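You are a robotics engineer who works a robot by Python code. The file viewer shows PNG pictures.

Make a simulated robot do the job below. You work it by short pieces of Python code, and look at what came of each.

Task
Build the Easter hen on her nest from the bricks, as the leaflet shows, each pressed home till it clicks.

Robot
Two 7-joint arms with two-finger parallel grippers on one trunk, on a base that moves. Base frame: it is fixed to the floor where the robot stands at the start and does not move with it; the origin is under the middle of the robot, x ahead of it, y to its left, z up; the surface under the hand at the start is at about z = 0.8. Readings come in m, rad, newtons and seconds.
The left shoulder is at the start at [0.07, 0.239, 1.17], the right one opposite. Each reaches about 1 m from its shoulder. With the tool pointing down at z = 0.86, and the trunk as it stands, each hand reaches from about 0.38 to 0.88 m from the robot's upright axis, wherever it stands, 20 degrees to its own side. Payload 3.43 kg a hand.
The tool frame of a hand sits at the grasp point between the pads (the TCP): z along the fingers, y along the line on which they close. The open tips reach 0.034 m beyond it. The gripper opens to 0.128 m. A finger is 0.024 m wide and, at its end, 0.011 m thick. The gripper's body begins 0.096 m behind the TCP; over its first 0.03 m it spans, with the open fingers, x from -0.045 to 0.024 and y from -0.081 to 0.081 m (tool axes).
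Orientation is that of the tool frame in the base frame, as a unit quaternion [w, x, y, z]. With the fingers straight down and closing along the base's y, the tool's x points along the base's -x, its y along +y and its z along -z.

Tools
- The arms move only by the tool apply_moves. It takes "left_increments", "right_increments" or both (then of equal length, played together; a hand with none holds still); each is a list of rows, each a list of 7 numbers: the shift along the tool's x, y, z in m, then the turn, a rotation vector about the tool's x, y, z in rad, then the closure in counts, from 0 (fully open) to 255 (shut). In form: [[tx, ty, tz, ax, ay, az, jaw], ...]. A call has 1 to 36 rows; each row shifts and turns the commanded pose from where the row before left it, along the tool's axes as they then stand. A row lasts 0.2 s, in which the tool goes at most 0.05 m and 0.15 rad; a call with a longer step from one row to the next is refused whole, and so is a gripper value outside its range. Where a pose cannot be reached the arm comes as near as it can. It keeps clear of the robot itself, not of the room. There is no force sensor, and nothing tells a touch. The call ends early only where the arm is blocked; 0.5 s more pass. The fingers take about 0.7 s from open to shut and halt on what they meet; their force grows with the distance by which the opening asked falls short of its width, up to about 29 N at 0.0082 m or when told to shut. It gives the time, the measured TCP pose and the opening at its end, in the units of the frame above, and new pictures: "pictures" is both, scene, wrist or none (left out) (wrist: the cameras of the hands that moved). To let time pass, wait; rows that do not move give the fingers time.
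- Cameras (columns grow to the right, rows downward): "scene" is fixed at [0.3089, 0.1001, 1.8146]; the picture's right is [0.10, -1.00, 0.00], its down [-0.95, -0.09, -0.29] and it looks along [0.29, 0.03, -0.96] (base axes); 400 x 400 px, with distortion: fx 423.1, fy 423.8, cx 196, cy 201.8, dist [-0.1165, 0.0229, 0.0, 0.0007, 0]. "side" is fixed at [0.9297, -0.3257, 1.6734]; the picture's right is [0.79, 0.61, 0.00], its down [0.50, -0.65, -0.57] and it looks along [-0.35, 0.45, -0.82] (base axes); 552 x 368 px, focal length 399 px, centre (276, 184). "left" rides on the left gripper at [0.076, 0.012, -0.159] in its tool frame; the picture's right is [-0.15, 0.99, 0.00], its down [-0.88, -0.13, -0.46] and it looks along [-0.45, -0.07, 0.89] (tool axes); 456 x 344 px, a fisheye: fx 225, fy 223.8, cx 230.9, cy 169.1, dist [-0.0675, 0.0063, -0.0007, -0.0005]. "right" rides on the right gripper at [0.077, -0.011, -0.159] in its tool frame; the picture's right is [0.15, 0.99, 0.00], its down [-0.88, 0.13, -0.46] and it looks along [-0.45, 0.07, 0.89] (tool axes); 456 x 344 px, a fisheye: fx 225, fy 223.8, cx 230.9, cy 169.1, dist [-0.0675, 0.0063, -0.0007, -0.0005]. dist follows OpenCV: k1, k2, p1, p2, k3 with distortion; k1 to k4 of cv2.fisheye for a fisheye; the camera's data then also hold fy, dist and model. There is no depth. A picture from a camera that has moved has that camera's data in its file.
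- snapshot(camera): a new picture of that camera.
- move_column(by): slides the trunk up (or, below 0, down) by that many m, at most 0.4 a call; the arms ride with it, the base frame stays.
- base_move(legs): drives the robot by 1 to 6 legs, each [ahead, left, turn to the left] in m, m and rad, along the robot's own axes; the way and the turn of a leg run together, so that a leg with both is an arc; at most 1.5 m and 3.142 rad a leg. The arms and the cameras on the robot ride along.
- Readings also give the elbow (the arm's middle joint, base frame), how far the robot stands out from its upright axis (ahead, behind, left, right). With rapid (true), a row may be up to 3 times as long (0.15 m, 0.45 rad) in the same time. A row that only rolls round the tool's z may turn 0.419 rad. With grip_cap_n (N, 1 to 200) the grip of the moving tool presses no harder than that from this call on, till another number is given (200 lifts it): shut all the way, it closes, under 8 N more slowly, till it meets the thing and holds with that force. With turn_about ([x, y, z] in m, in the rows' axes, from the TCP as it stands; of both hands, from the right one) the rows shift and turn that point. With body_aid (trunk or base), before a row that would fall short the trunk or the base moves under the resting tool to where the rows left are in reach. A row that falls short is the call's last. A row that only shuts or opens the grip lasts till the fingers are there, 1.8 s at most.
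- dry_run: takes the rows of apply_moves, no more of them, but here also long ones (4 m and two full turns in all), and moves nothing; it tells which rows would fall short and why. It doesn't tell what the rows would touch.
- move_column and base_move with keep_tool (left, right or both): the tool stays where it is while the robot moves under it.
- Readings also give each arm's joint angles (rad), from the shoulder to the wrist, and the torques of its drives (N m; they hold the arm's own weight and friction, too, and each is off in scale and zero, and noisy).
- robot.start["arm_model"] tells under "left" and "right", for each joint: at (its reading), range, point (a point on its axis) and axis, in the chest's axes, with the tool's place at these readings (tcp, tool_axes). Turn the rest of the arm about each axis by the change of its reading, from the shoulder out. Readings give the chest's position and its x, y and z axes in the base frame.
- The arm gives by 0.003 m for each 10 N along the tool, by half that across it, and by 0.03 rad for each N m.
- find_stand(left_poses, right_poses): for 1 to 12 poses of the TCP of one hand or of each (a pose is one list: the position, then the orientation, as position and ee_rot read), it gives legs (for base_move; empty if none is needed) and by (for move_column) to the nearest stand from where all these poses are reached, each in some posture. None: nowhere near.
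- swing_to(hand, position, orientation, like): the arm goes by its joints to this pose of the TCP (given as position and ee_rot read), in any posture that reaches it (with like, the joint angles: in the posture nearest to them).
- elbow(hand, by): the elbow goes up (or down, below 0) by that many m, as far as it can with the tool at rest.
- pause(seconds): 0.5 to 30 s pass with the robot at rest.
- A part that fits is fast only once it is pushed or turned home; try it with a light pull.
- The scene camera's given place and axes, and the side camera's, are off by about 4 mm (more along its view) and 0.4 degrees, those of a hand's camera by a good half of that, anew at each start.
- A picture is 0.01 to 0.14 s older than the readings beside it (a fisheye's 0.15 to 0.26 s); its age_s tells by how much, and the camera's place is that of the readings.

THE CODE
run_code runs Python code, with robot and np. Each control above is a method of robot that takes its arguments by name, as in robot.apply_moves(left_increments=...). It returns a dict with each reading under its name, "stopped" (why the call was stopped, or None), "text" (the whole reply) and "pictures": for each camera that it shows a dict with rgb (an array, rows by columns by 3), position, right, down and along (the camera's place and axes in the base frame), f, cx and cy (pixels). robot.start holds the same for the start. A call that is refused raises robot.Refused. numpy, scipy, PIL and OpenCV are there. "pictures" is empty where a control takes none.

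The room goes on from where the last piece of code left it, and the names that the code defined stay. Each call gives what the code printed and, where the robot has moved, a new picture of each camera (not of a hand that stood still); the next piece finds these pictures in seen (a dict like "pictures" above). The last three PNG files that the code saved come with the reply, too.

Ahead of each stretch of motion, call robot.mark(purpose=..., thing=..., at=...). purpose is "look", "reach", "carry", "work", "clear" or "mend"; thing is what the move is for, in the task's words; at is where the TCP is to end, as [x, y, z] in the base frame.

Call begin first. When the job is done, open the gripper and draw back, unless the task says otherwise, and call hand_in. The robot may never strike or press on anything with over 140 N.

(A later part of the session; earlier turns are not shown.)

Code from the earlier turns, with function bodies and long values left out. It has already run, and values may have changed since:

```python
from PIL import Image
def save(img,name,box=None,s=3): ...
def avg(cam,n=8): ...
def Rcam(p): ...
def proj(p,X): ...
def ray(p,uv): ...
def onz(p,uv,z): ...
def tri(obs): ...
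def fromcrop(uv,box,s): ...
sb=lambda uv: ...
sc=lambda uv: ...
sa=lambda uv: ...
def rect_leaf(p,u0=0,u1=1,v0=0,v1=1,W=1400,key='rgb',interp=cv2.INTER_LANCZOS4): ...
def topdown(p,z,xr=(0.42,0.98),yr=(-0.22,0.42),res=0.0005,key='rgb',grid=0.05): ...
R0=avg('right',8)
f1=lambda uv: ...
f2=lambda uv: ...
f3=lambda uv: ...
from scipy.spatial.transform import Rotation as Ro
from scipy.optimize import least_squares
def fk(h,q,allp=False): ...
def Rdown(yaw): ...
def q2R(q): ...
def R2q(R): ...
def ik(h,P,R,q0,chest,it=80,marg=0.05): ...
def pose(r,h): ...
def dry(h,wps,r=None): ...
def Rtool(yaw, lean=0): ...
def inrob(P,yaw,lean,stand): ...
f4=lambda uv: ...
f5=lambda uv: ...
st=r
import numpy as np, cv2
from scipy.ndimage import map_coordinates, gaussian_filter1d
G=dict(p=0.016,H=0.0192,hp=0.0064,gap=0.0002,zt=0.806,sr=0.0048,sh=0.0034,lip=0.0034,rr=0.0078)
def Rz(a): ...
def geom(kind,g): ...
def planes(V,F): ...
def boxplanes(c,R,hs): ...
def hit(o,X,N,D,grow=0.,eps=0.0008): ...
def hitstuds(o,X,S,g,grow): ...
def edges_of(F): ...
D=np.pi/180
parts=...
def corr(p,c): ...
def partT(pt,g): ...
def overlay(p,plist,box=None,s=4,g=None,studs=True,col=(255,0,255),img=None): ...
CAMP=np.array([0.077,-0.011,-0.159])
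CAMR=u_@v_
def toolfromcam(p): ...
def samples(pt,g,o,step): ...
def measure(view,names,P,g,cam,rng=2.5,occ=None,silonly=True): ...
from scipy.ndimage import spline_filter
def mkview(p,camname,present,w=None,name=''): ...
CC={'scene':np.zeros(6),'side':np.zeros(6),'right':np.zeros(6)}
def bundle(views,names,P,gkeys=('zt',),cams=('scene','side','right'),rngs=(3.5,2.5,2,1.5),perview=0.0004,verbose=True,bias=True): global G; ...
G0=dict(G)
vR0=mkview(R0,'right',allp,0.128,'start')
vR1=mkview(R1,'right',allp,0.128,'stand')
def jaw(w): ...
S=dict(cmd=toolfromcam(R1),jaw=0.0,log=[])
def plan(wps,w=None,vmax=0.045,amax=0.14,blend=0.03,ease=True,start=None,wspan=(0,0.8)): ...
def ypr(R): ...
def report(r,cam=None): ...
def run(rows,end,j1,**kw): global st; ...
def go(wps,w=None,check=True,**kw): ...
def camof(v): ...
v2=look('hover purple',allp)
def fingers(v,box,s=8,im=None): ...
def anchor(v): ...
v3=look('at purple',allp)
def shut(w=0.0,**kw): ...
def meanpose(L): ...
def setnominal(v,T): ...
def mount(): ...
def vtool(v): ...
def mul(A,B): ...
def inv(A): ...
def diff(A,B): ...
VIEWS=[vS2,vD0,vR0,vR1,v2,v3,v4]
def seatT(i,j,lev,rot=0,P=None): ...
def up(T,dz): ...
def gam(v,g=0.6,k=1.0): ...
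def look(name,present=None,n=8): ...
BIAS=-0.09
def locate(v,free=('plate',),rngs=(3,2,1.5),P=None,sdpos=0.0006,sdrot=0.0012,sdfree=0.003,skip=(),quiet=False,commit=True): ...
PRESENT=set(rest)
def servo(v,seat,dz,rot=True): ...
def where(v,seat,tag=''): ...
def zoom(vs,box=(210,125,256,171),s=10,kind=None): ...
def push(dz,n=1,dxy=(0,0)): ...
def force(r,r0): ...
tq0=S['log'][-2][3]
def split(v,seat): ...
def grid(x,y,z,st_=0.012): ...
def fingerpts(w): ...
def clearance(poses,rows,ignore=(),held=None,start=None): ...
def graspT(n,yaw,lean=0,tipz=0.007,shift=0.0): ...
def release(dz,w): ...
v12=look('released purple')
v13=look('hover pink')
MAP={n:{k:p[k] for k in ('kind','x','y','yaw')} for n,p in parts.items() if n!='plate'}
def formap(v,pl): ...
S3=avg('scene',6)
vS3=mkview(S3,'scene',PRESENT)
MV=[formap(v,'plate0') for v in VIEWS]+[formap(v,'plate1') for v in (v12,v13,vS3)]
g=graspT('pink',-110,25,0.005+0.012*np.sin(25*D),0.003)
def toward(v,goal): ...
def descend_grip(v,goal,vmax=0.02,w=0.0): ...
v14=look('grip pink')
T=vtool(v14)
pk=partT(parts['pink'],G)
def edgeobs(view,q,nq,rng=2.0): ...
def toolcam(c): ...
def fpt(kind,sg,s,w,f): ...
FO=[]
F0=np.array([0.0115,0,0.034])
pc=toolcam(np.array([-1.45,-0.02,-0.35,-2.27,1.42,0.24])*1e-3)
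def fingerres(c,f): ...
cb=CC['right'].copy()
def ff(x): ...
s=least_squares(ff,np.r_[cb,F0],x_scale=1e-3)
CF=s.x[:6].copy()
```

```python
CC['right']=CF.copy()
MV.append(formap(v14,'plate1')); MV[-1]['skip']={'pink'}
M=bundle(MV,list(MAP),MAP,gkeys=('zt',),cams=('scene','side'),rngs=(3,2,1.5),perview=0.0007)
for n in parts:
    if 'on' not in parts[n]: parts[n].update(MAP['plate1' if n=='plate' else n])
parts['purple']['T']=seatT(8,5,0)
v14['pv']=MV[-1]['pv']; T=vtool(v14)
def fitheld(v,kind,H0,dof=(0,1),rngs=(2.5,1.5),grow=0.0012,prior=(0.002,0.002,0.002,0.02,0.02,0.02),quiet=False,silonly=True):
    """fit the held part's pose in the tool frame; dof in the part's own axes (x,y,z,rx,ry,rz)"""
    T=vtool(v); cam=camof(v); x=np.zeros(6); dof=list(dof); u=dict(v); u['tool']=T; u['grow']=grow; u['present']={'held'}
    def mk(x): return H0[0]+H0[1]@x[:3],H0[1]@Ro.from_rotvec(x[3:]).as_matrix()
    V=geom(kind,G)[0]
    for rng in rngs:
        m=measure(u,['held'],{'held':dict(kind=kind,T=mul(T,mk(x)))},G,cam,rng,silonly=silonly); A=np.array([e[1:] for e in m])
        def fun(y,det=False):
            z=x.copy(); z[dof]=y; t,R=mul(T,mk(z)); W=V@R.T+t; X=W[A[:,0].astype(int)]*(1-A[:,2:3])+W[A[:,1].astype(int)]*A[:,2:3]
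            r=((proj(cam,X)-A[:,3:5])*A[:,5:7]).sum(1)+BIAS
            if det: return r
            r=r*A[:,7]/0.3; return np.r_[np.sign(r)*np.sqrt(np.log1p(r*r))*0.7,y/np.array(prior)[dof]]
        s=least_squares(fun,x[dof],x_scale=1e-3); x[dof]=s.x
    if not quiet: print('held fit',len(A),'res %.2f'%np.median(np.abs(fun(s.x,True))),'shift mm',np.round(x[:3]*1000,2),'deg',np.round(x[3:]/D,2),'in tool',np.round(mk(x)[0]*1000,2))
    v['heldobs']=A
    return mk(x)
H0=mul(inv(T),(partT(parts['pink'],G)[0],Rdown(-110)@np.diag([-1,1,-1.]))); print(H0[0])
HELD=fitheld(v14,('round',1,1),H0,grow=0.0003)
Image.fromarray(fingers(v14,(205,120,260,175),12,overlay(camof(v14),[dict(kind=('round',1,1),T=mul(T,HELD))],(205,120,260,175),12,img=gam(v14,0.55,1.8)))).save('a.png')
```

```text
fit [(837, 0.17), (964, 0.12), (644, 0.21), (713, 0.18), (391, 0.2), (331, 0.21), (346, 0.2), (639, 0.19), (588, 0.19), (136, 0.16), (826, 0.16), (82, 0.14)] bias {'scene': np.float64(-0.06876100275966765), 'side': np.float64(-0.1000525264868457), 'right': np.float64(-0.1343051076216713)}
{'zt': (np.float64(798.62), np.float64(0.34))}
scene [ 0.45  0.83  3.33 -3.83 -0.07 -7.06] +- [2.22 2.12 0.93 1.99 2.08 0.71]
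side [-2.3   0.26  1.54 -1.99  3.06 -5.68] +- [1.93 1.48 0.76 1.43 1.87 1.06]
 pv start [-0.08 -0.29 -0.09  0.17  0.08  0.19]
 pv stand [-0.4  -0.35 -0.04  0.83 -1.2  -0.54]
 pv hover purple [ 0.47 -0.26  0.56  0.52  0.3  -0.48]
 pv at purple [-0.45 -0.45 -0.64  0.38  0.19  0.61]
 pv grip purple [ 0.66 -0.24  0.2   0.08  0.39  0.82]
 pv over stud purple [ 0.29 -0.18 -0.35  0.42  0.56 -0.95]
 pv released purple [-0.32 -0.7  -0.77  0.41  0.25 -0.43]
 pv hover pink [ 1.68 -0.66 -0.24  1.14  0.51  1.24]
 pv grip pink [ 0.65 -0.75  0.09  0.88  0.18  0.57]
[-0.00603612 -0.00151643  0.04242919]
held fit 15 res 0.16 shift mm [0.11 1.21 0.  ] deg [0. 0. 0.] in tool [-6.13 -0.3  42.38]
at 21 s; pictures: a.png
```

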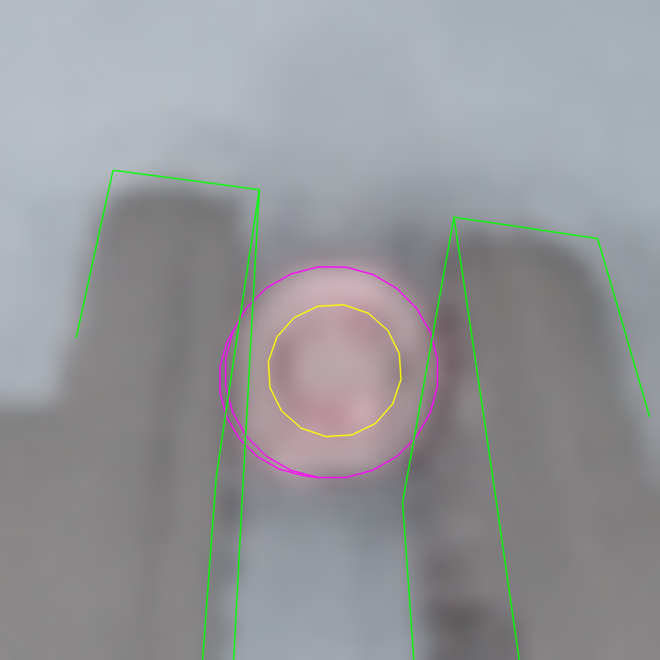

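```python
def square(H):
    """the pads make the part's y axis the tool's y axis, and centre it"""
    R=H[1]; y=np.array([0,np.sign(R[1,1]),0.]) if abs(R[1,1])>0.7 else None
    if y is not None:
        z=R[:,2]*[1,0,1]; z/=np.linalg.norm(z); R2=np.c_[np.cross(y,z),y,z]
    else:
        x=np.array([0,np.sign(R[1,0]),0.]); z=R[:,2]*[1,0,1]; z/=np.linalg.norm(z); R2=np.c_[x,np.cross(z,x),z]
    return H[0]*[1,0,1],R2
HELD=square(HELD); print(HELD)
PRESENT.discard('pink'); KIND=('round',1,1)
ON=(9,2,0,-110-parts['plate']['yaw']/D)
goal=mul(seatT(*ON),inv(HELD)); print(goal[0],ypr(goal[1]))
def carry(wps,name,**kw):
    rows,end,j1,ps=plan(wps,None,**kw); c=clearance(ps,rows,held=(HELD,KIND,st['right_width']+0.001)); print(len(rows),c)
    d=robot.dry_run(right_increments=rows)['text']
    if 'every row is in reach' not in d: raise RuntimeError(d)
    if min(e for e,k in c.values())<-0.5 and min(e for n,(e,k) in c.items() if n!='table')<-0.5: raise RuntimeError('clearance')
    return run(rows,end,j1)
s0=S['cmd']
robot.mark(purpose='carry',thing='pink egg (round brick)',at=[float(a) for a in goal[0]])
r=carry([up(s0,0.05),((0.92,-0.06,0.90),s0[1]),((0.80,-0.07,0.90),s0[1]),up(goal,0.05),up(goal,0.007)],'pink')
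v15=look('hover pink seat'); locate(v15); H2=fitheld(v15,KIND,HELD,grow=0.0003); where(v15,seatT(*ON))
Image.fromarray(overlay(camof(v15),[parts['plate'],parts['purple'],dict(kind=KIND,T=mul(vtool(v15),HELD))],(100,20,340,230),5)).save('a.png')
```

```text
(array([-0.00612805, -0.        ,  0.04237951]), array([[-0.90990971,  0.        ,  0.41480636],
       [ 0.        ,  1.        , -0.        ],
       [-0.41480636,  0.        , -0.90990971]]))
[ 0.70352395 -0.04199611  0.84612623] [-110.     24.51    0.  ]
10 {'leaflet': (np.float64(32.9), 0), 'wall': (np.float64(46.4), 0), 'table': (np.float64(8.2), 0), 'plate': (np.float64(3.6), 9), 'w22C': (np.float64(14.0), 0)}
t 23.4 cmd [ 0.7035 -0.042   0.8531] | read-cmd [-1.6 -1.1  2.4] rot [0.5 7.4 0.1] w 0.0147 | cam-cmd [-2.01 -0.52  1.8 ] rot [ 1.8  5.6 -2.6] 
hover pink seat pv [ 0.9  0.3 -1.7  1.8  0.  -0.1] moved {'plate': array([ 0.57, -0.23,  0.04])} {'plate': (194, 0.23), 'w22A': (12, 0.46)}
held fit 15 res 0.22 shift mm [-0.25 -0.54  0.  ] deg [0. 0. 0.] in tool [-5.9  -0.54 42.48]
 held-seat (part axes) mm [ 1.2  -1.59 10.86] deg [-0.39  0.04 -0.1 ] | vis-cmd [-1.04 -0.93  3.85]
at 23 s; pictures: scene, right, side, a.png
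```

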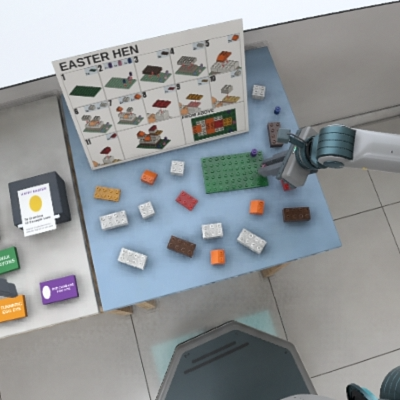

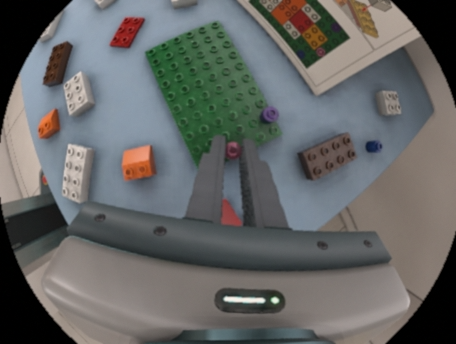

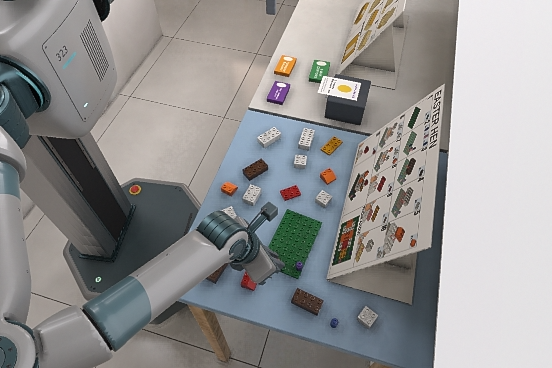

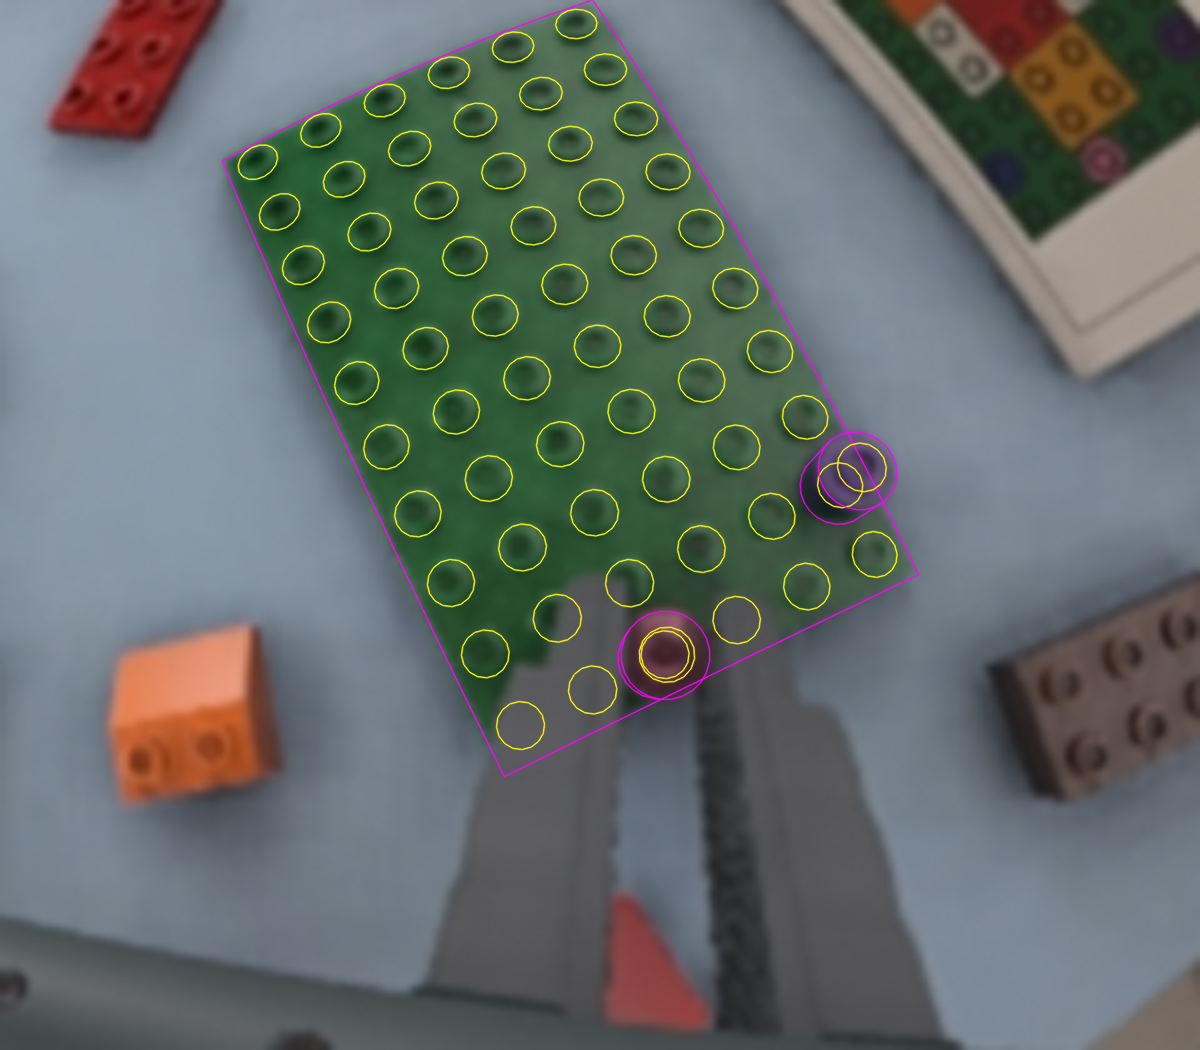

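```python
import inspect
def ff2(x):
    r=fingerres(x[:6],x[6:])/0.3
    return np.r_[np.sign(r)*np.sqrt(np.log1p(r*r))*0.5,x[:3]/0.0028,x[3:6]/0.0042,(x[6:]-F0)/[0.0005,0.0005,0.001]]
s=least_squares(ff2,np.r_[CF,F0],x_scale=1e-3); Cov=np.linalg.inv(s.jac.T@s.jac)[:6,:6]; CM=s.x[:6].copy(); CL=np.linalg.cholesky(np.linalg.inv(Cov)).T
print(np.round(s.x*1000,2),np.round(np.sqrt(np.diag(Cov))*1000,2))
def bundle2(views,P,gkeys=('zt',),rngs=(2,1.5),sdp=0.0008,sdr=0.0015,fixed=()):
    names=list(P); cams=('scene','side','right'); gsd=dict(zt=0.01,p=0.001,H=0.002,hp=0.002,gap=0.001,lip=0.002,rr=0.002)
    PV=[v.get('pv',np.zeros(6)) for v in views]
    for rng in rngs:
        M=[]
        for v,pv in zip(views,PV):
            m=measure(v,[n for n in names if n in v['present'] and n not in v.get('skip',())],P,G,corr(v,CC[v['cam']]+pv),rng); d={}
            for x in m: d.setdefault(x[0],[]).append(x[1:])
            M.append({k:np.array(x) for k,x in d.items()})
        x0=np.r_[[G[k] for k in gkeys],np.ravel([CC[c] for c in cams]),np.ravel([[P[n]['x'],P[n]['y'],P[n]['yaw']] for n in names]),np.ravel(PV),np.full(3,-0.09)]
        def unpack(x):
            g=dict(G); i=0; cc={}; PP={}
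            for k in gkeys: g[k]=x[i]; i+=1
            for c in cams: cc[c]=x[i:i+6]; i+=6
            for n in names: PP[n]=dict(P[n],x=x[i],y=x[i+1],yaw=x[i+2]); i+=3
            pv=[x[i+6*k:i+6*k+6] for k in range(len(views))]; i+=6*len(views)
            return g,cc,PP,pv,dict(zip(cams,x[i:]))
        def fun(x,detail=False):
            g,cc,PP,pv,bs=unpack(x); out=[];det=[]; Ws={}
            for n in names:
                V=geom(PP[n]['kind'],g)[0]; t,R=partT(PP[n],g); Ws[n]=V@R.T+t
            for v,m,e in zip(views,M,pv):
                p=corr(v,cc[v['cam']]+e); A=np.concatenate(list(m.values()))
                X=[Ws[n][a[:,0].astype(int)]*(1-a[:,2:3])+Ws[n][a[:,1].astype(int)]*a[:,2:3] for n,a in m.items()]
                r=((proj(p,np.concatenate(X))-A[:,3:5])*A[:,5:7]).sum(1)+bs[v['cam']]
                det.append((len(r),round(float(np.median(np.abs(r))),2))); r=r*A[:,7]/0.3
                out.append(np.sign(r)*np.sqrt(np.log1p(r*r))*0.5)
            if detail: return det
            for k in gkeys: out.append([(g[k]-G0[k])/gsd[k]])
            for c in cams[:2]: out.append(cc[c]/np.array([.004,.004,.006,.007,.007,.007]))
            out.append(CL@(cc['right']-CM))
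            for v,e in zip(views,pv): out.append(e/(np.array([sdp]*3+[sdr]*3) if v.get('hand') else 1e-6))
            out.append([(PP[n]['yaw']-P[n]['yaw'])/0.3 for n in names]); out.append([(PP[n][k]-P[n][k])/0.05 for n in names for k in 'xy'])
            out.append(np.array(list(bs.values()))/0.3)
            return np.concatenate(out)
        s=least_squares(fun,x0,x_scale='jac',max_nfev=12)
        g,cc,PP,PV,bs=unpack(s.x); G.update(g); CC.update(cc)
        for n in names: P[n].update(PP[n])
    for v,e in zip(views,PV): v['pv']=e
    sd=np.sqrt(np.diag(np.linalg.pinv(s.jac.T@s.jac)))
    print('fit',fun(s.x,True),'bias',bs); print({k:(round(G[k]*1000,2),round(sd[i]*1000,2)) for i,k in enumerate(gkeys)})
    for i,c in enumerate(cams): print(c,np.round(CC[c]*1000,2),'+-',np.round(sd[len(gkeys)+6*i:][:6]*1000,2))
    for v,e in zip(views,PV):
        if v.get('hand'): print(' pv',v['name'],np.round(e*1000,2))
def syncmap(pl):
    for n in parts:
        if 'on' not in parts[n]: parts[n].update(MAP[pl if n=='plate' else n])
    for n in parts:
        if 'on' in parts[n]: parts[n]['T']=seatT(*parts[n]['on'])
Hcam=mul(inv((mount()[0],mount()[1].T)),HELD)
MV.append(formap(v15,'plate1'))
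bundle2(MV,MAP,gkeys=('zt','p','H','hp'))
Image.fromarray(rect_leaf(camof(v15),0.55,1,0.55,1,W=1000)).save('a.png')
```

```text
[-2.67 -0.09  1.9  -1.7   5.01 -1.88 11.48  0.37 33.82] [0.42 0.78 0.98 3.49 2.14 1.54]
fit [(836, 0.17), (963, 0.11), (631, 0.19), (710, 0.18), (390, 0.2), (325, 0.21), (343, 0.18), (635, 0.15), (586, 0.17), (134, 0.15), (827, 0.16), (79, 0.11), (810, 0.18)] bias {'scene': np.float64(-0.06133182793636097), 'side': np.float64(-0.07453206817485944), 'right': np.float64(-0.08758956249905257)}
{'zt': (np.float64(799.39), np.float64(1.06)), 'p': (np.float64(15.97), np.float64(0.03)), 'H': (np.float64(19.09), np.float64(0.16)), 'hp': (np.float64(5.14), np.float64(0.19))}
scene [ 0.72  1.54  5.41 -3.41  0.16 -7.64] +- [2.18 2.1  1.46 1.97 2.03 1.23]
side [-0.12 -1.02  2.93 -3.17  0.44 -5.08] +- [1.96 1.52 1.2  1.42 1.95 1.35]
right [-2.18  0.18  1.94  0.48  2.52 -0.96] +- [0.17 0.44 0.87 1.16 0.82 1.09]
 pv start [ 0.06  0.16  0.42 -0.74 -0.35  0.13]
 pv stand [-0.54 -0.13  0.48  0.18 -1.2  -0.66]
 pv hover purple [ 0.47 -0.05  0.55  0.13  0.32 -0.36]
 pv at purple [-0.46 -0.25 -0.79  0.14  0.14  0.72]
 pv grip purple [ 0.67 -0.05  0.02 -0.2   0.24  0.86]
 pv over stud purple [ 0.44 -0.54  0.1   0.38  0.42 -0.89]
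 pv released purple [-0.18 -1.04 -0.33  0.16  0.14 -0.3 ]
 pv hover pink [ 1.11 -0.22 -0.    0.75  0.42  0.87]
 pv grip pink [ 0.12 -0.52  0.07  0.52  0.01  0.06]
 pv hover pink seat [ 0.27  0.41 -1.41  0.62 -0.05 -0.05]
at 23 s; pictures: a.png
```

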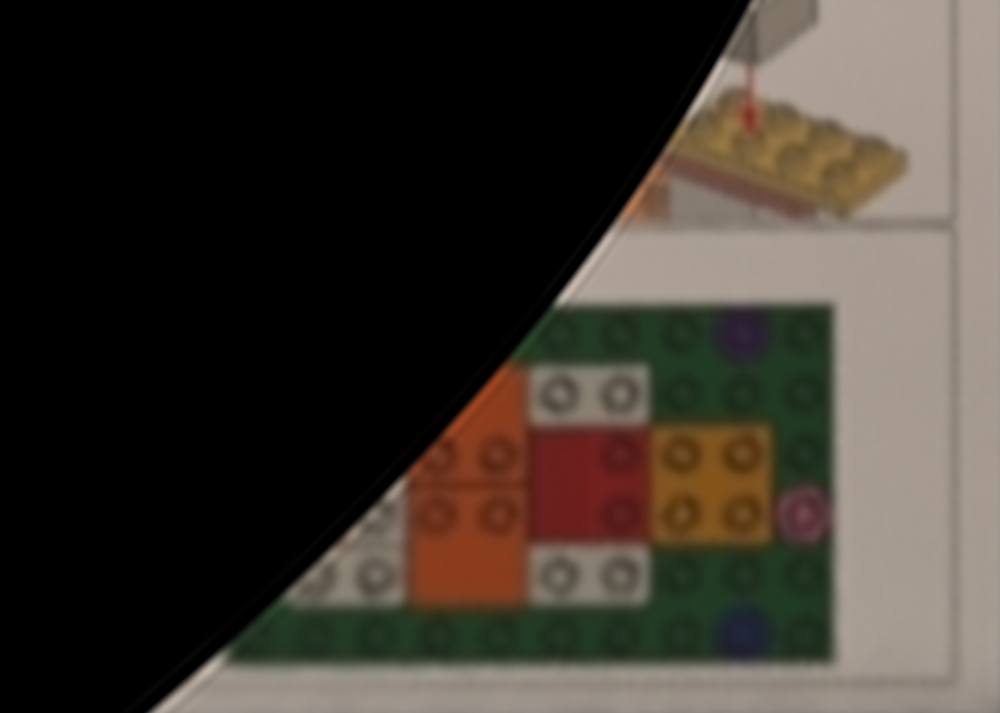

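```python
G.update(p=0.016,H=0.0192,hp=0.0064)
def biasstats(v,gm,names):
    u=dict(v); f=255*(v['f32']/255)**gm*(0.5**(1-gm))/gm; u['spl']=[spline_filter(f[...,k],3) for k in range(3)]
    cam=camof(v); m=measure(u,names,MAP,G,cam,1.8); d={}
    for e in m:
        pt=MAP[e[0]]; V=geom(pt['kind'],G)[0]; t,R=partT(pt,G); W=V@R.T+t; X=W[e[1]]*(1-e[3])+W[e[2]]*e[3]
        r=-(proj(cam,X)[0]-e[4:6])@np.array(e[6:8]); low=V[e[1],2]<1e-4 and V[e[2],2]<1e-4
        d.setdefault((e[0][:2],'low' if low else 'top'),[]).append(r)
    return d
for gm in (1,1.5,2.2):
    d={}
    for v in MV:
        if v.get('hand') and v['name'] not in('start','stand'):
            for k,e in biasstats(v,gm,[n for n in MAP if n in v['present'] and n not in v.get('skip',())]).items(): d.setdefault(k,[]).extend(e)
    print(gm,{k:(len(e),round(float(np.median(e)),2)) for k,e in sorted(d.items()) if len(e)>20})
Image.fromarray(overlay(camof(MV[-1]),[MAP[n] for n in MAP if n not in('plate0','pink','purple')],(30,0,250,210),5,studs=False)).save('a.png')
```

```text
1 {('bl', 'top'): (24, -0.39), ('br', 'low'): (265, -0.15), ('br', 'top'): (321, -0.3), ('or', 'low'): (200, -0.13), ('or', 'top'): (268, -0.04), ('pl', 'low'): (80, -0.14), ('pl', 'top'): (640, -0.43), ('pu', 'top'): (29, -0.28), ('re', 'low'): (164, -0.17), ('re', 'top'): (172, -0.57), ('w2', 'low'): (458, -0.06), ('w2', 'top'): (620, -0.06), ('ye', 'low'): (34, -0.06)}
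1.5 {('bl', 'top'): (24, -0.23), ('br', 'low'): (265, -0.03), ('br', 'top'): (323, -0.18), ('or', 'low'): (200, 0.03), ('or', 'top'): (268, -0.03), ('pl', 'low'): (80, -0.01), ('pl', 'top'): (652, -0.33), ('pu', 'top'): (29, -0.2), ('re', 'low'): (164, 0.0), ('re', 'top'): (173, -0.41), ('w2', 'low'): (439, -0.03), ('w2', 'top'): (617, -0.12), ('ye', 'low'): (34, 0.11)}
2.2 {('bl', 'top'): (24, -0.1), ('br', 'low'): (265, 0.12), ('br', 'top'): (324, -0.06), ('or', 'low'): (200, 0.21), ('or', 'top'): (268, 0.03), ('pl', 'low'): (80, 0.16), ('pl', 'top'): (653, -0.19), ('pu', 'top'): (29, -0.08), ('re', 'low'): (164, 0.2), ('re', 'top'): (173, -0.21), ('w2', 'low'): (390, -0.03), ('w2', 'top'): (604, -0.18), ('ye', 'low'): (34, 0.17)}
at 23 s; pictures: a.png
```

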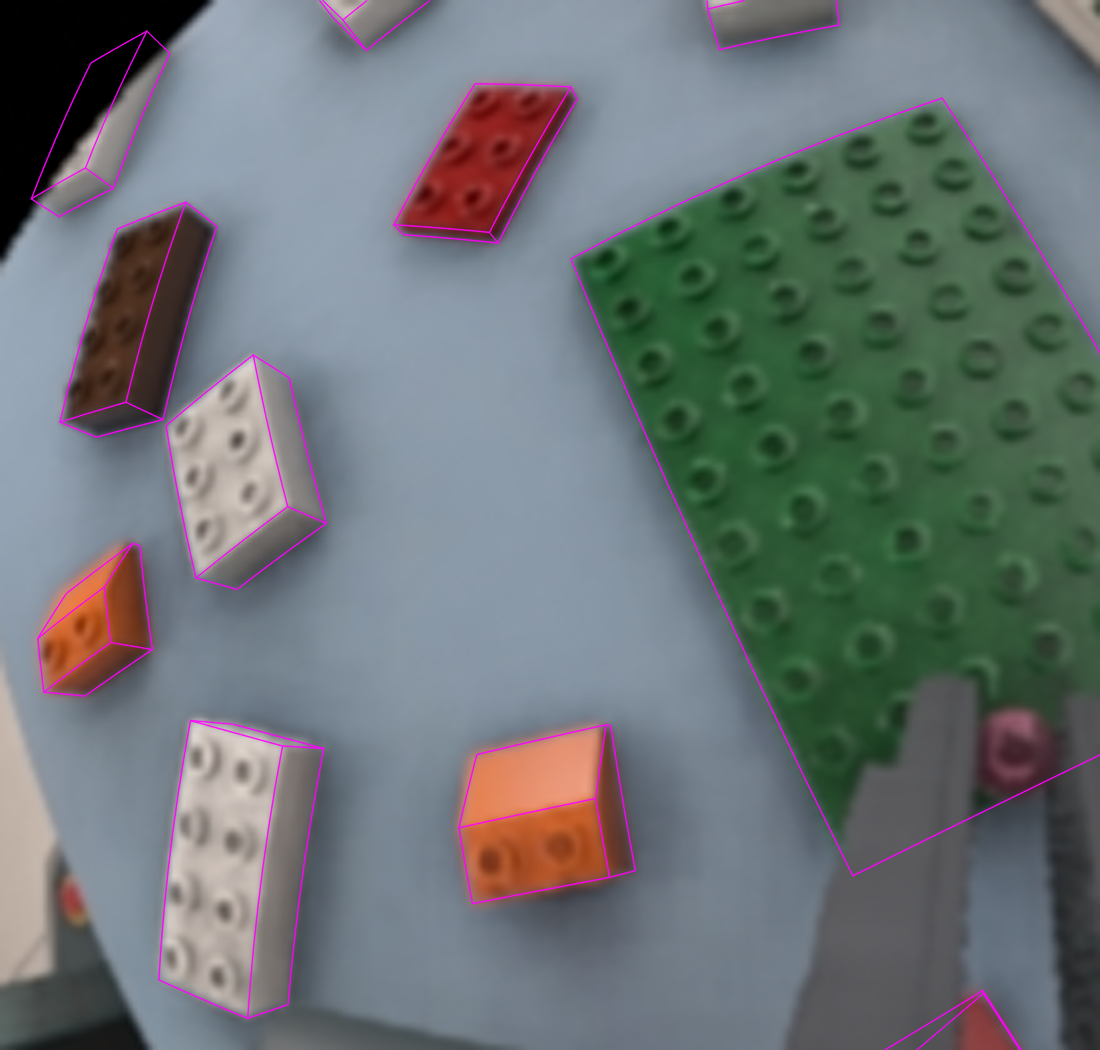

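```python
def lin(f32): return 2*255*(np.maximum(f32,0)/255)**2.2*(0.5**-1.2)/2.2
def relin(v): f=lin(v['f32']); v['spl']=[spline_filter(f[...,k],3) for k in range(3)]
_mk=mkview
def mkview(*a,**k): v=_mk(*a,**k); relin(v); return v
for v in MV+[v15,v14]: relin(v)
bundle2(MV,MAP,gkeys=('zt','hp'))
```

```text
fit [(819, 0.17), (964, 0.11), (632, 0.19), (703, 0.19), (390, 0.13), (320, 0.15), (338, 0.13), (633, 0.13), (592, 0.13), (131, 0.11), (809, 0.17), (78, 0.1), (813, 0.17)] bias {'scene': np.float64(0.00042389726033442655), 'side': np.float64(-0.04605178059561207), 'right': np.float64(0.020725238935842626)}
{'zt': (np.float64(798.31), np.float64(1.0)), 'hp': (np.float64(6.33), np.float64(0.15))}
scene [ 0.07  0.52  4.59 -4.56  0.48 -7.74] +- [2.18 2.14 1.29 2.01 2.05 1.25]
side [-1.73 -0.21  2.21 -2.57  1.99 -6.07] +- [1.97 1.52 1.05 1.42 1.96 1.36]
right [-2.16  0.36  2.01  1.68  2.43 -1.03] +- [0.17 0.44 0.87 1.15 0.81 1.09]
 pv start [ 0.01  0.23  0.35 -0.89 -0.09  0.43]
 pv stand [-0.55  0.11  0.23 -0.22 -0.65 -0.41]
 pv hover purple [ 0.53 -0.32  0.17  0.25 -0.18 -0.09]
 pv at purple [-0.59 -0.54 -1.13  0.29 -0.21  0.47]
 pv grip purple [ 0.64 -0.19  0.03  0.13  0.04  0.14]
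 pv over stud purple [ 0.53 -0.34  0.26  0.62  0.33 -0.83]
 pv released purple [-0.06 -0.93 -0.17  0.32  0.05 -0.27]
 pv hover pink [ 1.25 -0.28  0.21  0.64  0.67  0.67]
 pv grip pink [ 0.26 -0.71  0.19  0.55  0.41  0.15]
 pv hover pink seat [ 0.33  0.42 -1.16  0.68 -0.12 -0.04]
at 23 s; pictures: none, as the robot has not moved
```

```python
G['hp']=0.0064; BIAS=0.0; syncmap('plate1')
v14['pv']=MV[-2]['pv']; v15['pv']=MV[-1]['pv']
H0=mul(inv(vtool(v14)),(partT(parts['pink'],G)[0],Rdown(-110)@np.diag([-1,1,-1.])))
Ha=fitheld(v14,KIND,H0,grow=0.0003); HELD=square(Ha)
locate(v15); Hb=fitheld(v15,KIND,HELD,grow=0.0003)
HELD=square(meanpose([Ha,Hb])); HELD[0][1]=(Ha[0][1]+Hb[0][1])/4
seat=seatT(*ON); where(v15,seat)
def approach(v,seat,dz,gain=1.0):
    t=servo(v,seat,dz,rot=False); d=t[0]-S['cmd'][0]; t=(S['cmd'][0]+d*[gain,gain,1],t[1])
    return go([t],vmax=0.01,blend=0,ease=False,check=False)
r=approach(v15,seat,0.0055,1.2)
v16=look('5mm'); locate(v16); where(v16,seatT(*ON))
```

```text
held fit 17 res 0.20 shift mm [-0.    1.07  0.  ] deg [0. 0. 0.] in tool [-6.08 -0.68 42.61]
hover pink seat pv [ 0.5  0.4 -1.2  0.5 -0.3 -0.2] moved {'plate': array([ 0.17, -0.11,  0.07])} {'plate': (195, 0.22)}
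held fit 14 res 0.14 shift mm [ 0.16 -0.48  0.  ] deg [0. 0. 0.] in tool [-6.22 -0.48 42.55]
 held-seat (part axes) mm [ 1.42 -1.72 10.39] deg [-0.4  -0.02 -0.21] | vis-cmd [-1.54 -1.09  3.27]
t 24.0 cmd [ 0.7061 -0.0411  0.8483] | read-cmd [-2.1 -1.3  2.2] rot [ 1.9  6.1 -1.7] w 0.0147 | cam-cmd [-3.69 -0.58  2.26] rot [ 2.   6.4 -1.1] 
5mm pv [ 0.2  0.5 -0.9  0.3 -0.7 -0.7] moved {'plate': array([-0.2 , -0.1 , -0.27])} {'plate': (195, 0.15), 'w24A': (45, 0.48)}
 held-seat (part axes) mm [ 0.14 -0.46  5.41] deg [-0.42  0.01  0.09] | vis-cmd [-3.01 -1.38  3.16]
at 24 s; pictures: scene, right, side
```

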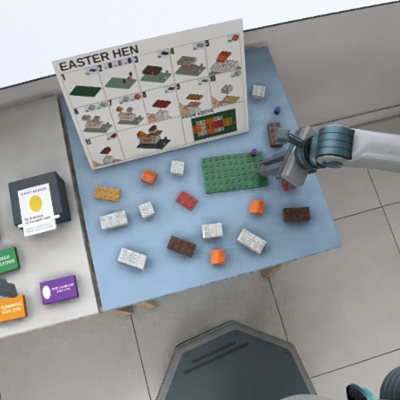

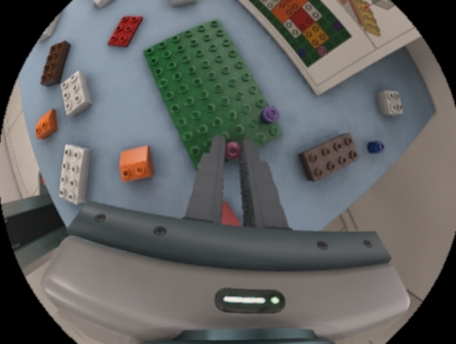

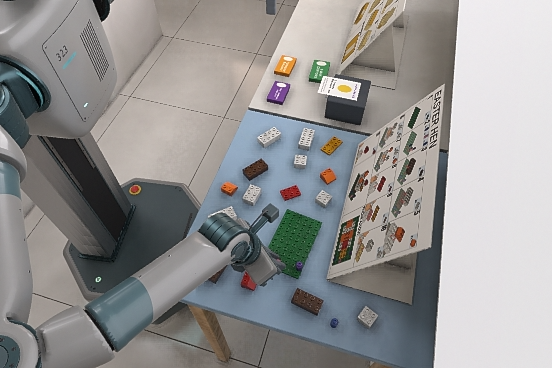

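```python
def press(v,seat,depth,gain=1.0,name=''):
    global tq0
    tq0=st['right_joint torques']; c=S['cmd']; t=servo(v,seat,0.0,rot=False); d=t[0]-c[0]; p=c[0]+d*[gain,gain,1]; S['home']=(p,c[1])
    h=-d[2]; zs=[z for z in (0.0042,0.0022,0.0) if z<h-0.0006]; n=int(np.ceil(depth/0.005)); zs+=list(-np.linspace(0,depth,n+1)[1:])
    rows=[]; q=c[0]
    for z in zs:
        P=p+[0,0,z]; rows.append([*map(float,c[1].T@(P-q)),0,0,0,S['jaw']]); q=P
    r=run(rows,(q,c[1]),S['jaw']); u=look('pressed '+name); locate(u); where(u,seatT(*ON)); print('force',force(r,tq0)); return u
robot.mark(purpose='work',thing='press the pink egg home',at=[float(a) for a in goal[0]])
v17=press(v16,seatT(*ON),0.009)
fitheld(v17,KIND,HELD,grow=0.0003)
Image.fromarray(zoom([v16,v17],(195,110,275,190),8)).save('a.png')
```

```text
t 25.3 cmd [ 0.7066 -0.0411  0.8338] | read-cmd [-3.4 -0.3 15.2] rot [17.3 -5.7 -0.7] w 0.0148 | cam-cmd [-3.69  0.05 14.27] rot [17.7 -5.  -0.3] 
pressed  pv [ 1.7  0.2 -0.  -0.1 -0.8 -0.6] moved {'plate': array([-0.08,  0.41,  0.12])} {'plate': (194, 0.23)}
 held-seat (part axes) mm [-1.33  0.97  2.93] deg [-0.1   1.05  0.02] | vis-cmd [-2.06 -0.65 14.86]
force [-3.4 -5.9 28.6]
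held fit 15 res 0.11 shift mm [0.26 0.04 0.  ] deg [0. 0. 0.] in tool [-6.39 -0.25 42.47]
at 25 s; pictures: scene, side, a.png
```

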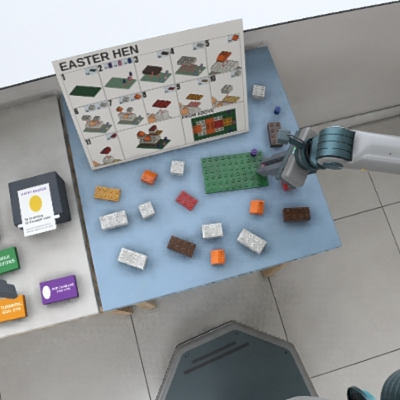

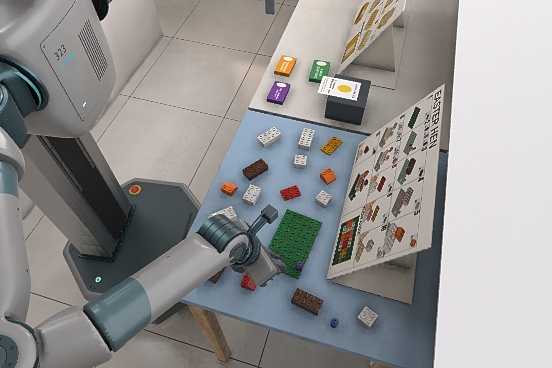

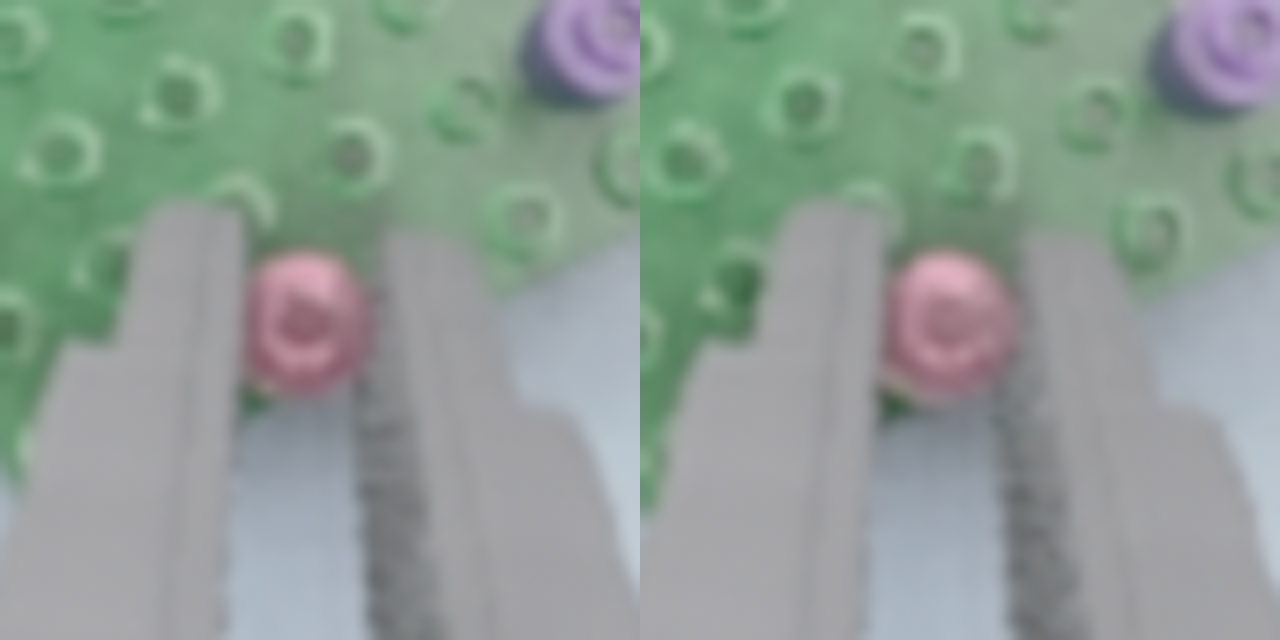

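```python
robot.mark(purpose='mend',thing='pink egg not home: lift it just clear',at=[float(a) for a in S['home'][0]+[0,0,0.005]])
r=push(0.014,3)
v18=look('lifted'); seat=seatT(*ON)
for v in (v16,v17,v18): split(v,seat)
locate(v18); where(v18,seatT(*ON)); print(force(r,tq0)); fitheld(v18,KIND,HELD,grow=0.0003)
Image.fromarray(zoom([v16,v17,v18],(195,110,275,190),6)).save('a.png')
```

```text
t 26.6 cmd [ 0.7066 -0.0411  0.8478] | read-cmd [-1.1 -0.5  1.6] rot [2.5 1.1 0.1] w 0.0148 | cam-cmd [-1.36 -0.83  2.44] rot [-0.2 -0.1 -1.7] 
5mm vs table [ 0.57 -0.36  5.56] vs model [ 0.02 -0.33  4.46]
pressed  vs table [-1.33  0.99  3.02] vs model [-1.57  0.99  2.72]
lifted vs table [-1.05  1.63  3.1 ] vs model [-1.5   1.35  2.36]
lifted pv [ 0.  -0.1  0.9  0.4 -1.  -1.3] moved {'plate': array([ 0.17, -0.35, -0.05])} {'plate': (194, 0.15), 'w24A': (44, 0.53)}
 held-seat (part axes) mm [-1.35  1.38  2.97] deg [-0.11  0.08  0.09] | vis-cmd [-1.31 -0.48  1.11]
[ 0.  -0.7 -0.3]
held fit 16 res 0.15 shift mm [0.25 0.2  0.  ] deg [0. 0. 0.] in tool [-6.38 -0.09 42.47]
at 27 s; pictures: scene, side, a.png
```

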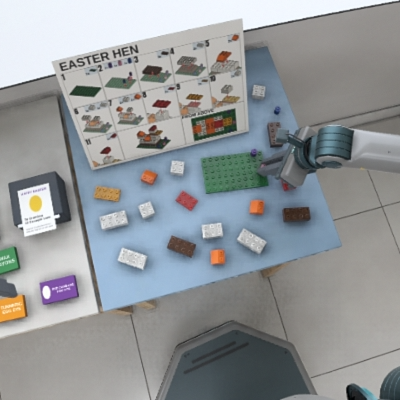

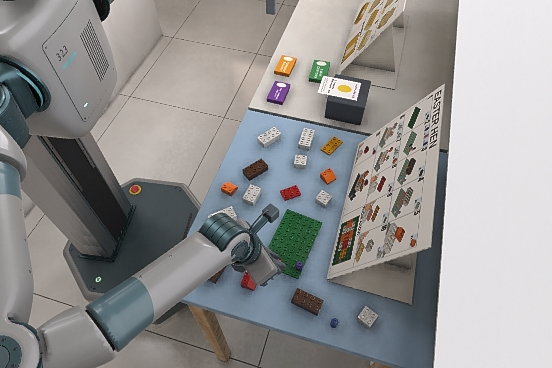

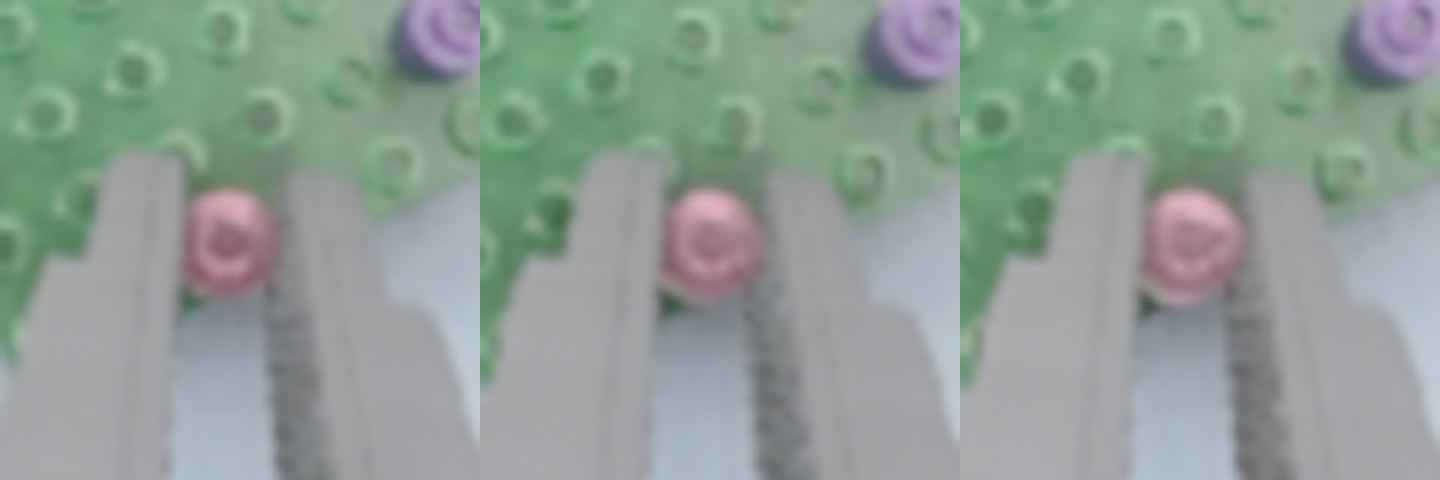

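```python
HELD=(np.array([-0.0063,-0.0002,0.0425]),HELD[1])
seat=seatT(*ON); t=servo(v18,seat,0.0052,rot=False); c=S['cmd']
r=go([(c[0]+[0,0,t[0][2]-c[0][2]],c[1]),t],vmax=0.003,blend=0,ease=False,check=False)
def wait(s):
    global st
    st=robot.pause(seconds=s); report(st)
for k in range(3):
    v19=look('settle %d'%k); locate(v19,quiet=True); where(v19,seatT(*ON)); print(st['right_joint angles'])
    if k<2: wait(1.0)
```

```text
t 27.4 cmd [ 0.7048 -0.0417  0.8501] | read-cmd [-2.3  0.2  2.2] rot [2.5 1.1 0.1] w 0.0148 | cam-cmd [-3.06 -1.11  1.71] rot [ 0.3 -0.1  0.4] 
 held-seat (part axes) mm [0.5  0.67 4.95] deg [-0.03  0.09  0.04] | vis-cmd [-0.88 -1.06  0.86]
[1.426, 1.107, -1.674, 2.04, -1.861, 0.979, 0.293]
t 28.4 cmd [ 0.7048 -0.0417  0.8501] | read-cmd [-2.6  0.4  1.9] rot [2.5 1.1 0.1] w 0.0148 
 held-seat (part axes) mm [ 0.38 -0.3   4.94] deg [-0.09  0.09  0.21] | vis-cmd [-1.96 -0.65  0.85]
[1.426, 1.107, -1.674, 2.04, -1.861, 0.977, 0.293]
t 29.4 cmd [ 0.7048 -0.0417  0.8501] | read-cmd [-2.6  0.4  1.9] rot [2.5 1.1 0.1] w 0.0148 
 held-seat (part axes) mm [ 0.42 -0.35  4.91] deg [-0.08  0.08  0.12] | vis-cmd [-1.97 -0.65  0.82]
[1.426, 1.107, -1.674, 2.04, -1.861, 0.977, 0.293]
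at 29 s; pictures: scene, side
```

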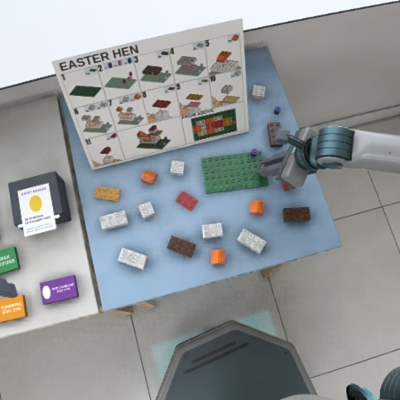

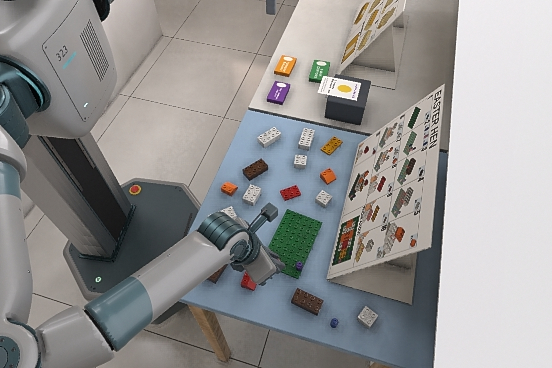

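```python
_run=run
def run(rows,end,j1,settle=2,**kw): return _run(rows+[[0,0,0,0,0,0,j1]]*settle,end,j1,**kw)
robot.mark(purpose='work',thing='press the pink egg home',at=[float(a) for a in goal[0]])
v20=press(v19,seatT(*ON),0.007,gain=0.8); split(v20,seatT(*ON))
fitheld(v20,KIND,HELD,grow=0.0003)
Image.fromarray(zoom([v19,v20],(195,110,275,190),8)).save('a.png')
```

```text
t 30.8 cmd [ 0.7052 -0.0415  0.8382] | read-cmd [-3.7  0.4 11. ] rot [13.8 -8.2  0.3] w 0.0147 | cam-cmd [-4.18 -2.51 10.23] rot [14.  -9.5 -0.1] 
pressed  pv [ 1.  -0.3  0.2  0.7  0.1 -0.7] moved {'plate': array([ 0.11, -0.1 ,  0.1 ])} {'plate': (193, 0.21)}
 held-seat (part axes) mm [-0.03 -0.87  2.87] deg [0.2  0.98 0.05] | vis-cmd [-2.85 -0.88 10.5 ]
force [-1.3 -1.7 20.5]
pressed  vs table [-0.03 -0.86  2.95] vs model [-0.2  -0.9   2.35]
held fit 14 res 0.25 shift mm [ 0.07 -0.16  0.  ] deg [0. 0. 0.] in tool [-6.36 -0.36 42.47]
at 31 s; pictures: scene, side, a.png
```

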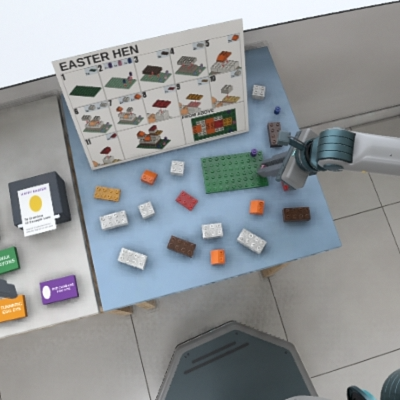

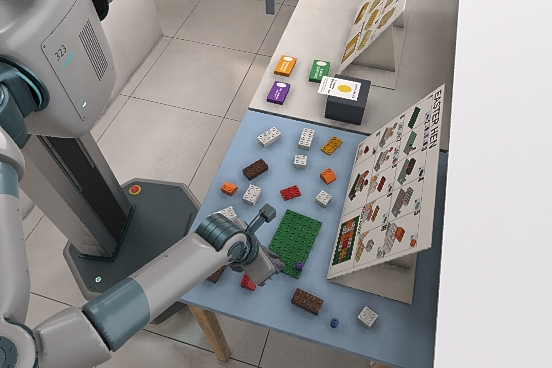

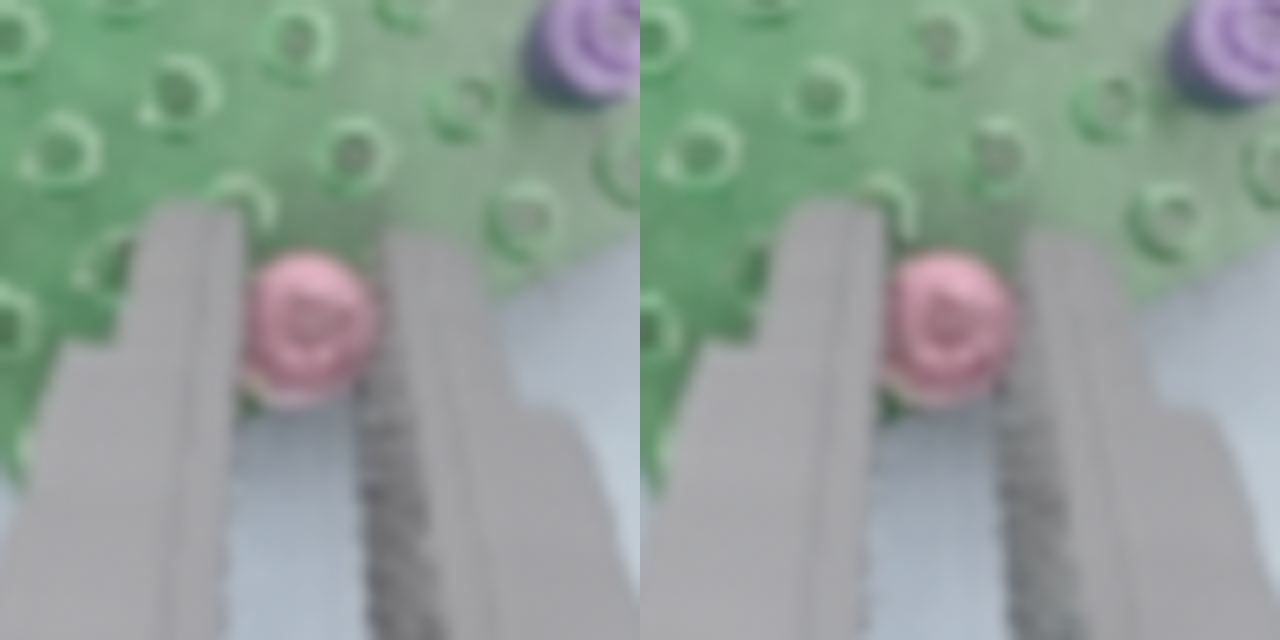

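```python
robot.mark(purpose='mend',thing='pink egg not home: ease off and centre it',at=[float(a) for a in S['cmd'][0]+[0,0,0.008]])
r=push(0.008,2)
v21=look('light'); locate(v21); where(v21,seatT(*ON)); split(v21,seatT(*ON)); print(force(r,tq0))
fitheld(v21,KIND,HELD,grow=0.0003)
def ortho(v,T,z,half=(0.04,0.04),res=0.0001,img=None):
    """view of the plane at height z over frame T (x right, y up)"""
    xs=np.arange(-half[0],half[0],res); ys=np.arange(half[1],-half[1],-res); X,Y=np.meshgrid(xs,ys)
    W=np.c_[X.ravel(),Y.ravel(),np.full(X.size,z)]@T[1].T+T[0]; q=proj(camof(v),W).reshape(*X.shape,2).astype(np.float32)
    return cv2.remap(gam(v,0.6,1.3) if img is None else img,q[...,0],q[...,1],cv2.INTER_CUBIC)
def studgrid(im,half,res,off=(0,0),r=0.0048,col=(255,255,0)):
    for i in range(-6,7):
        for j in range(-6,7):
            c=((i*0.016+off[0]+half[0])/res,(half[1]-j*0.016-off[1])/res); cv2.circle(im,(int(c[0]*16),int(c[1]*16)),int(r/res*16),col,1,cv2.LINE_AA,4)
    return im
T=seatT(9,2,0)
a=studgrid(ortho(v21,T,0.0034),(0.04,0.04),0.0001)
b=ortho(v21,T,0.0192+0.0029); cv2.circle(b,(400,400),78,(0,255,255),1,cv2.LINE_AA); cv2.circle(b,(400,400),48,(0,255,255),1,cv2.LINE_AA)
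Image.fromarray(np.hstack([a,b])).save('a.png')
```

```text
t 31.8 cmd [ 0.7052 -0.0415  0.8462] | read-cmd [-2.5 -0.2  1.5] rot [3.7 2.  2.1] w 0.0147 | cam-cmd [-2.17  0.21  2.3 ] rot [2.2 0.7 1.4] 
light pv [ 0.6  0.4 -0.9  0.9 -1.  -0.1] moved {'plate': array([0.09, 0.01, 0.06])} {'plate': (195, 0.14)}
 held-seat (part axes) mm [-0.25 -0.74  3.06] deg [-0.19  0.2   0.04] | vis-cmd [-2.01 -0.27  2.85]
light vs table [-0.25 -0.72  3.12] vs model [-0.34 -0.82  2.92]
[-0.7  0.4  1.7]
held fit 16 res 0.17 shift mm [ 0.08 -0.08  0.  ] deg [0. 0. 0.] in tool [-6.37 -0.28 42.47]
at 32 s; pictures: scene, side, a.png
```

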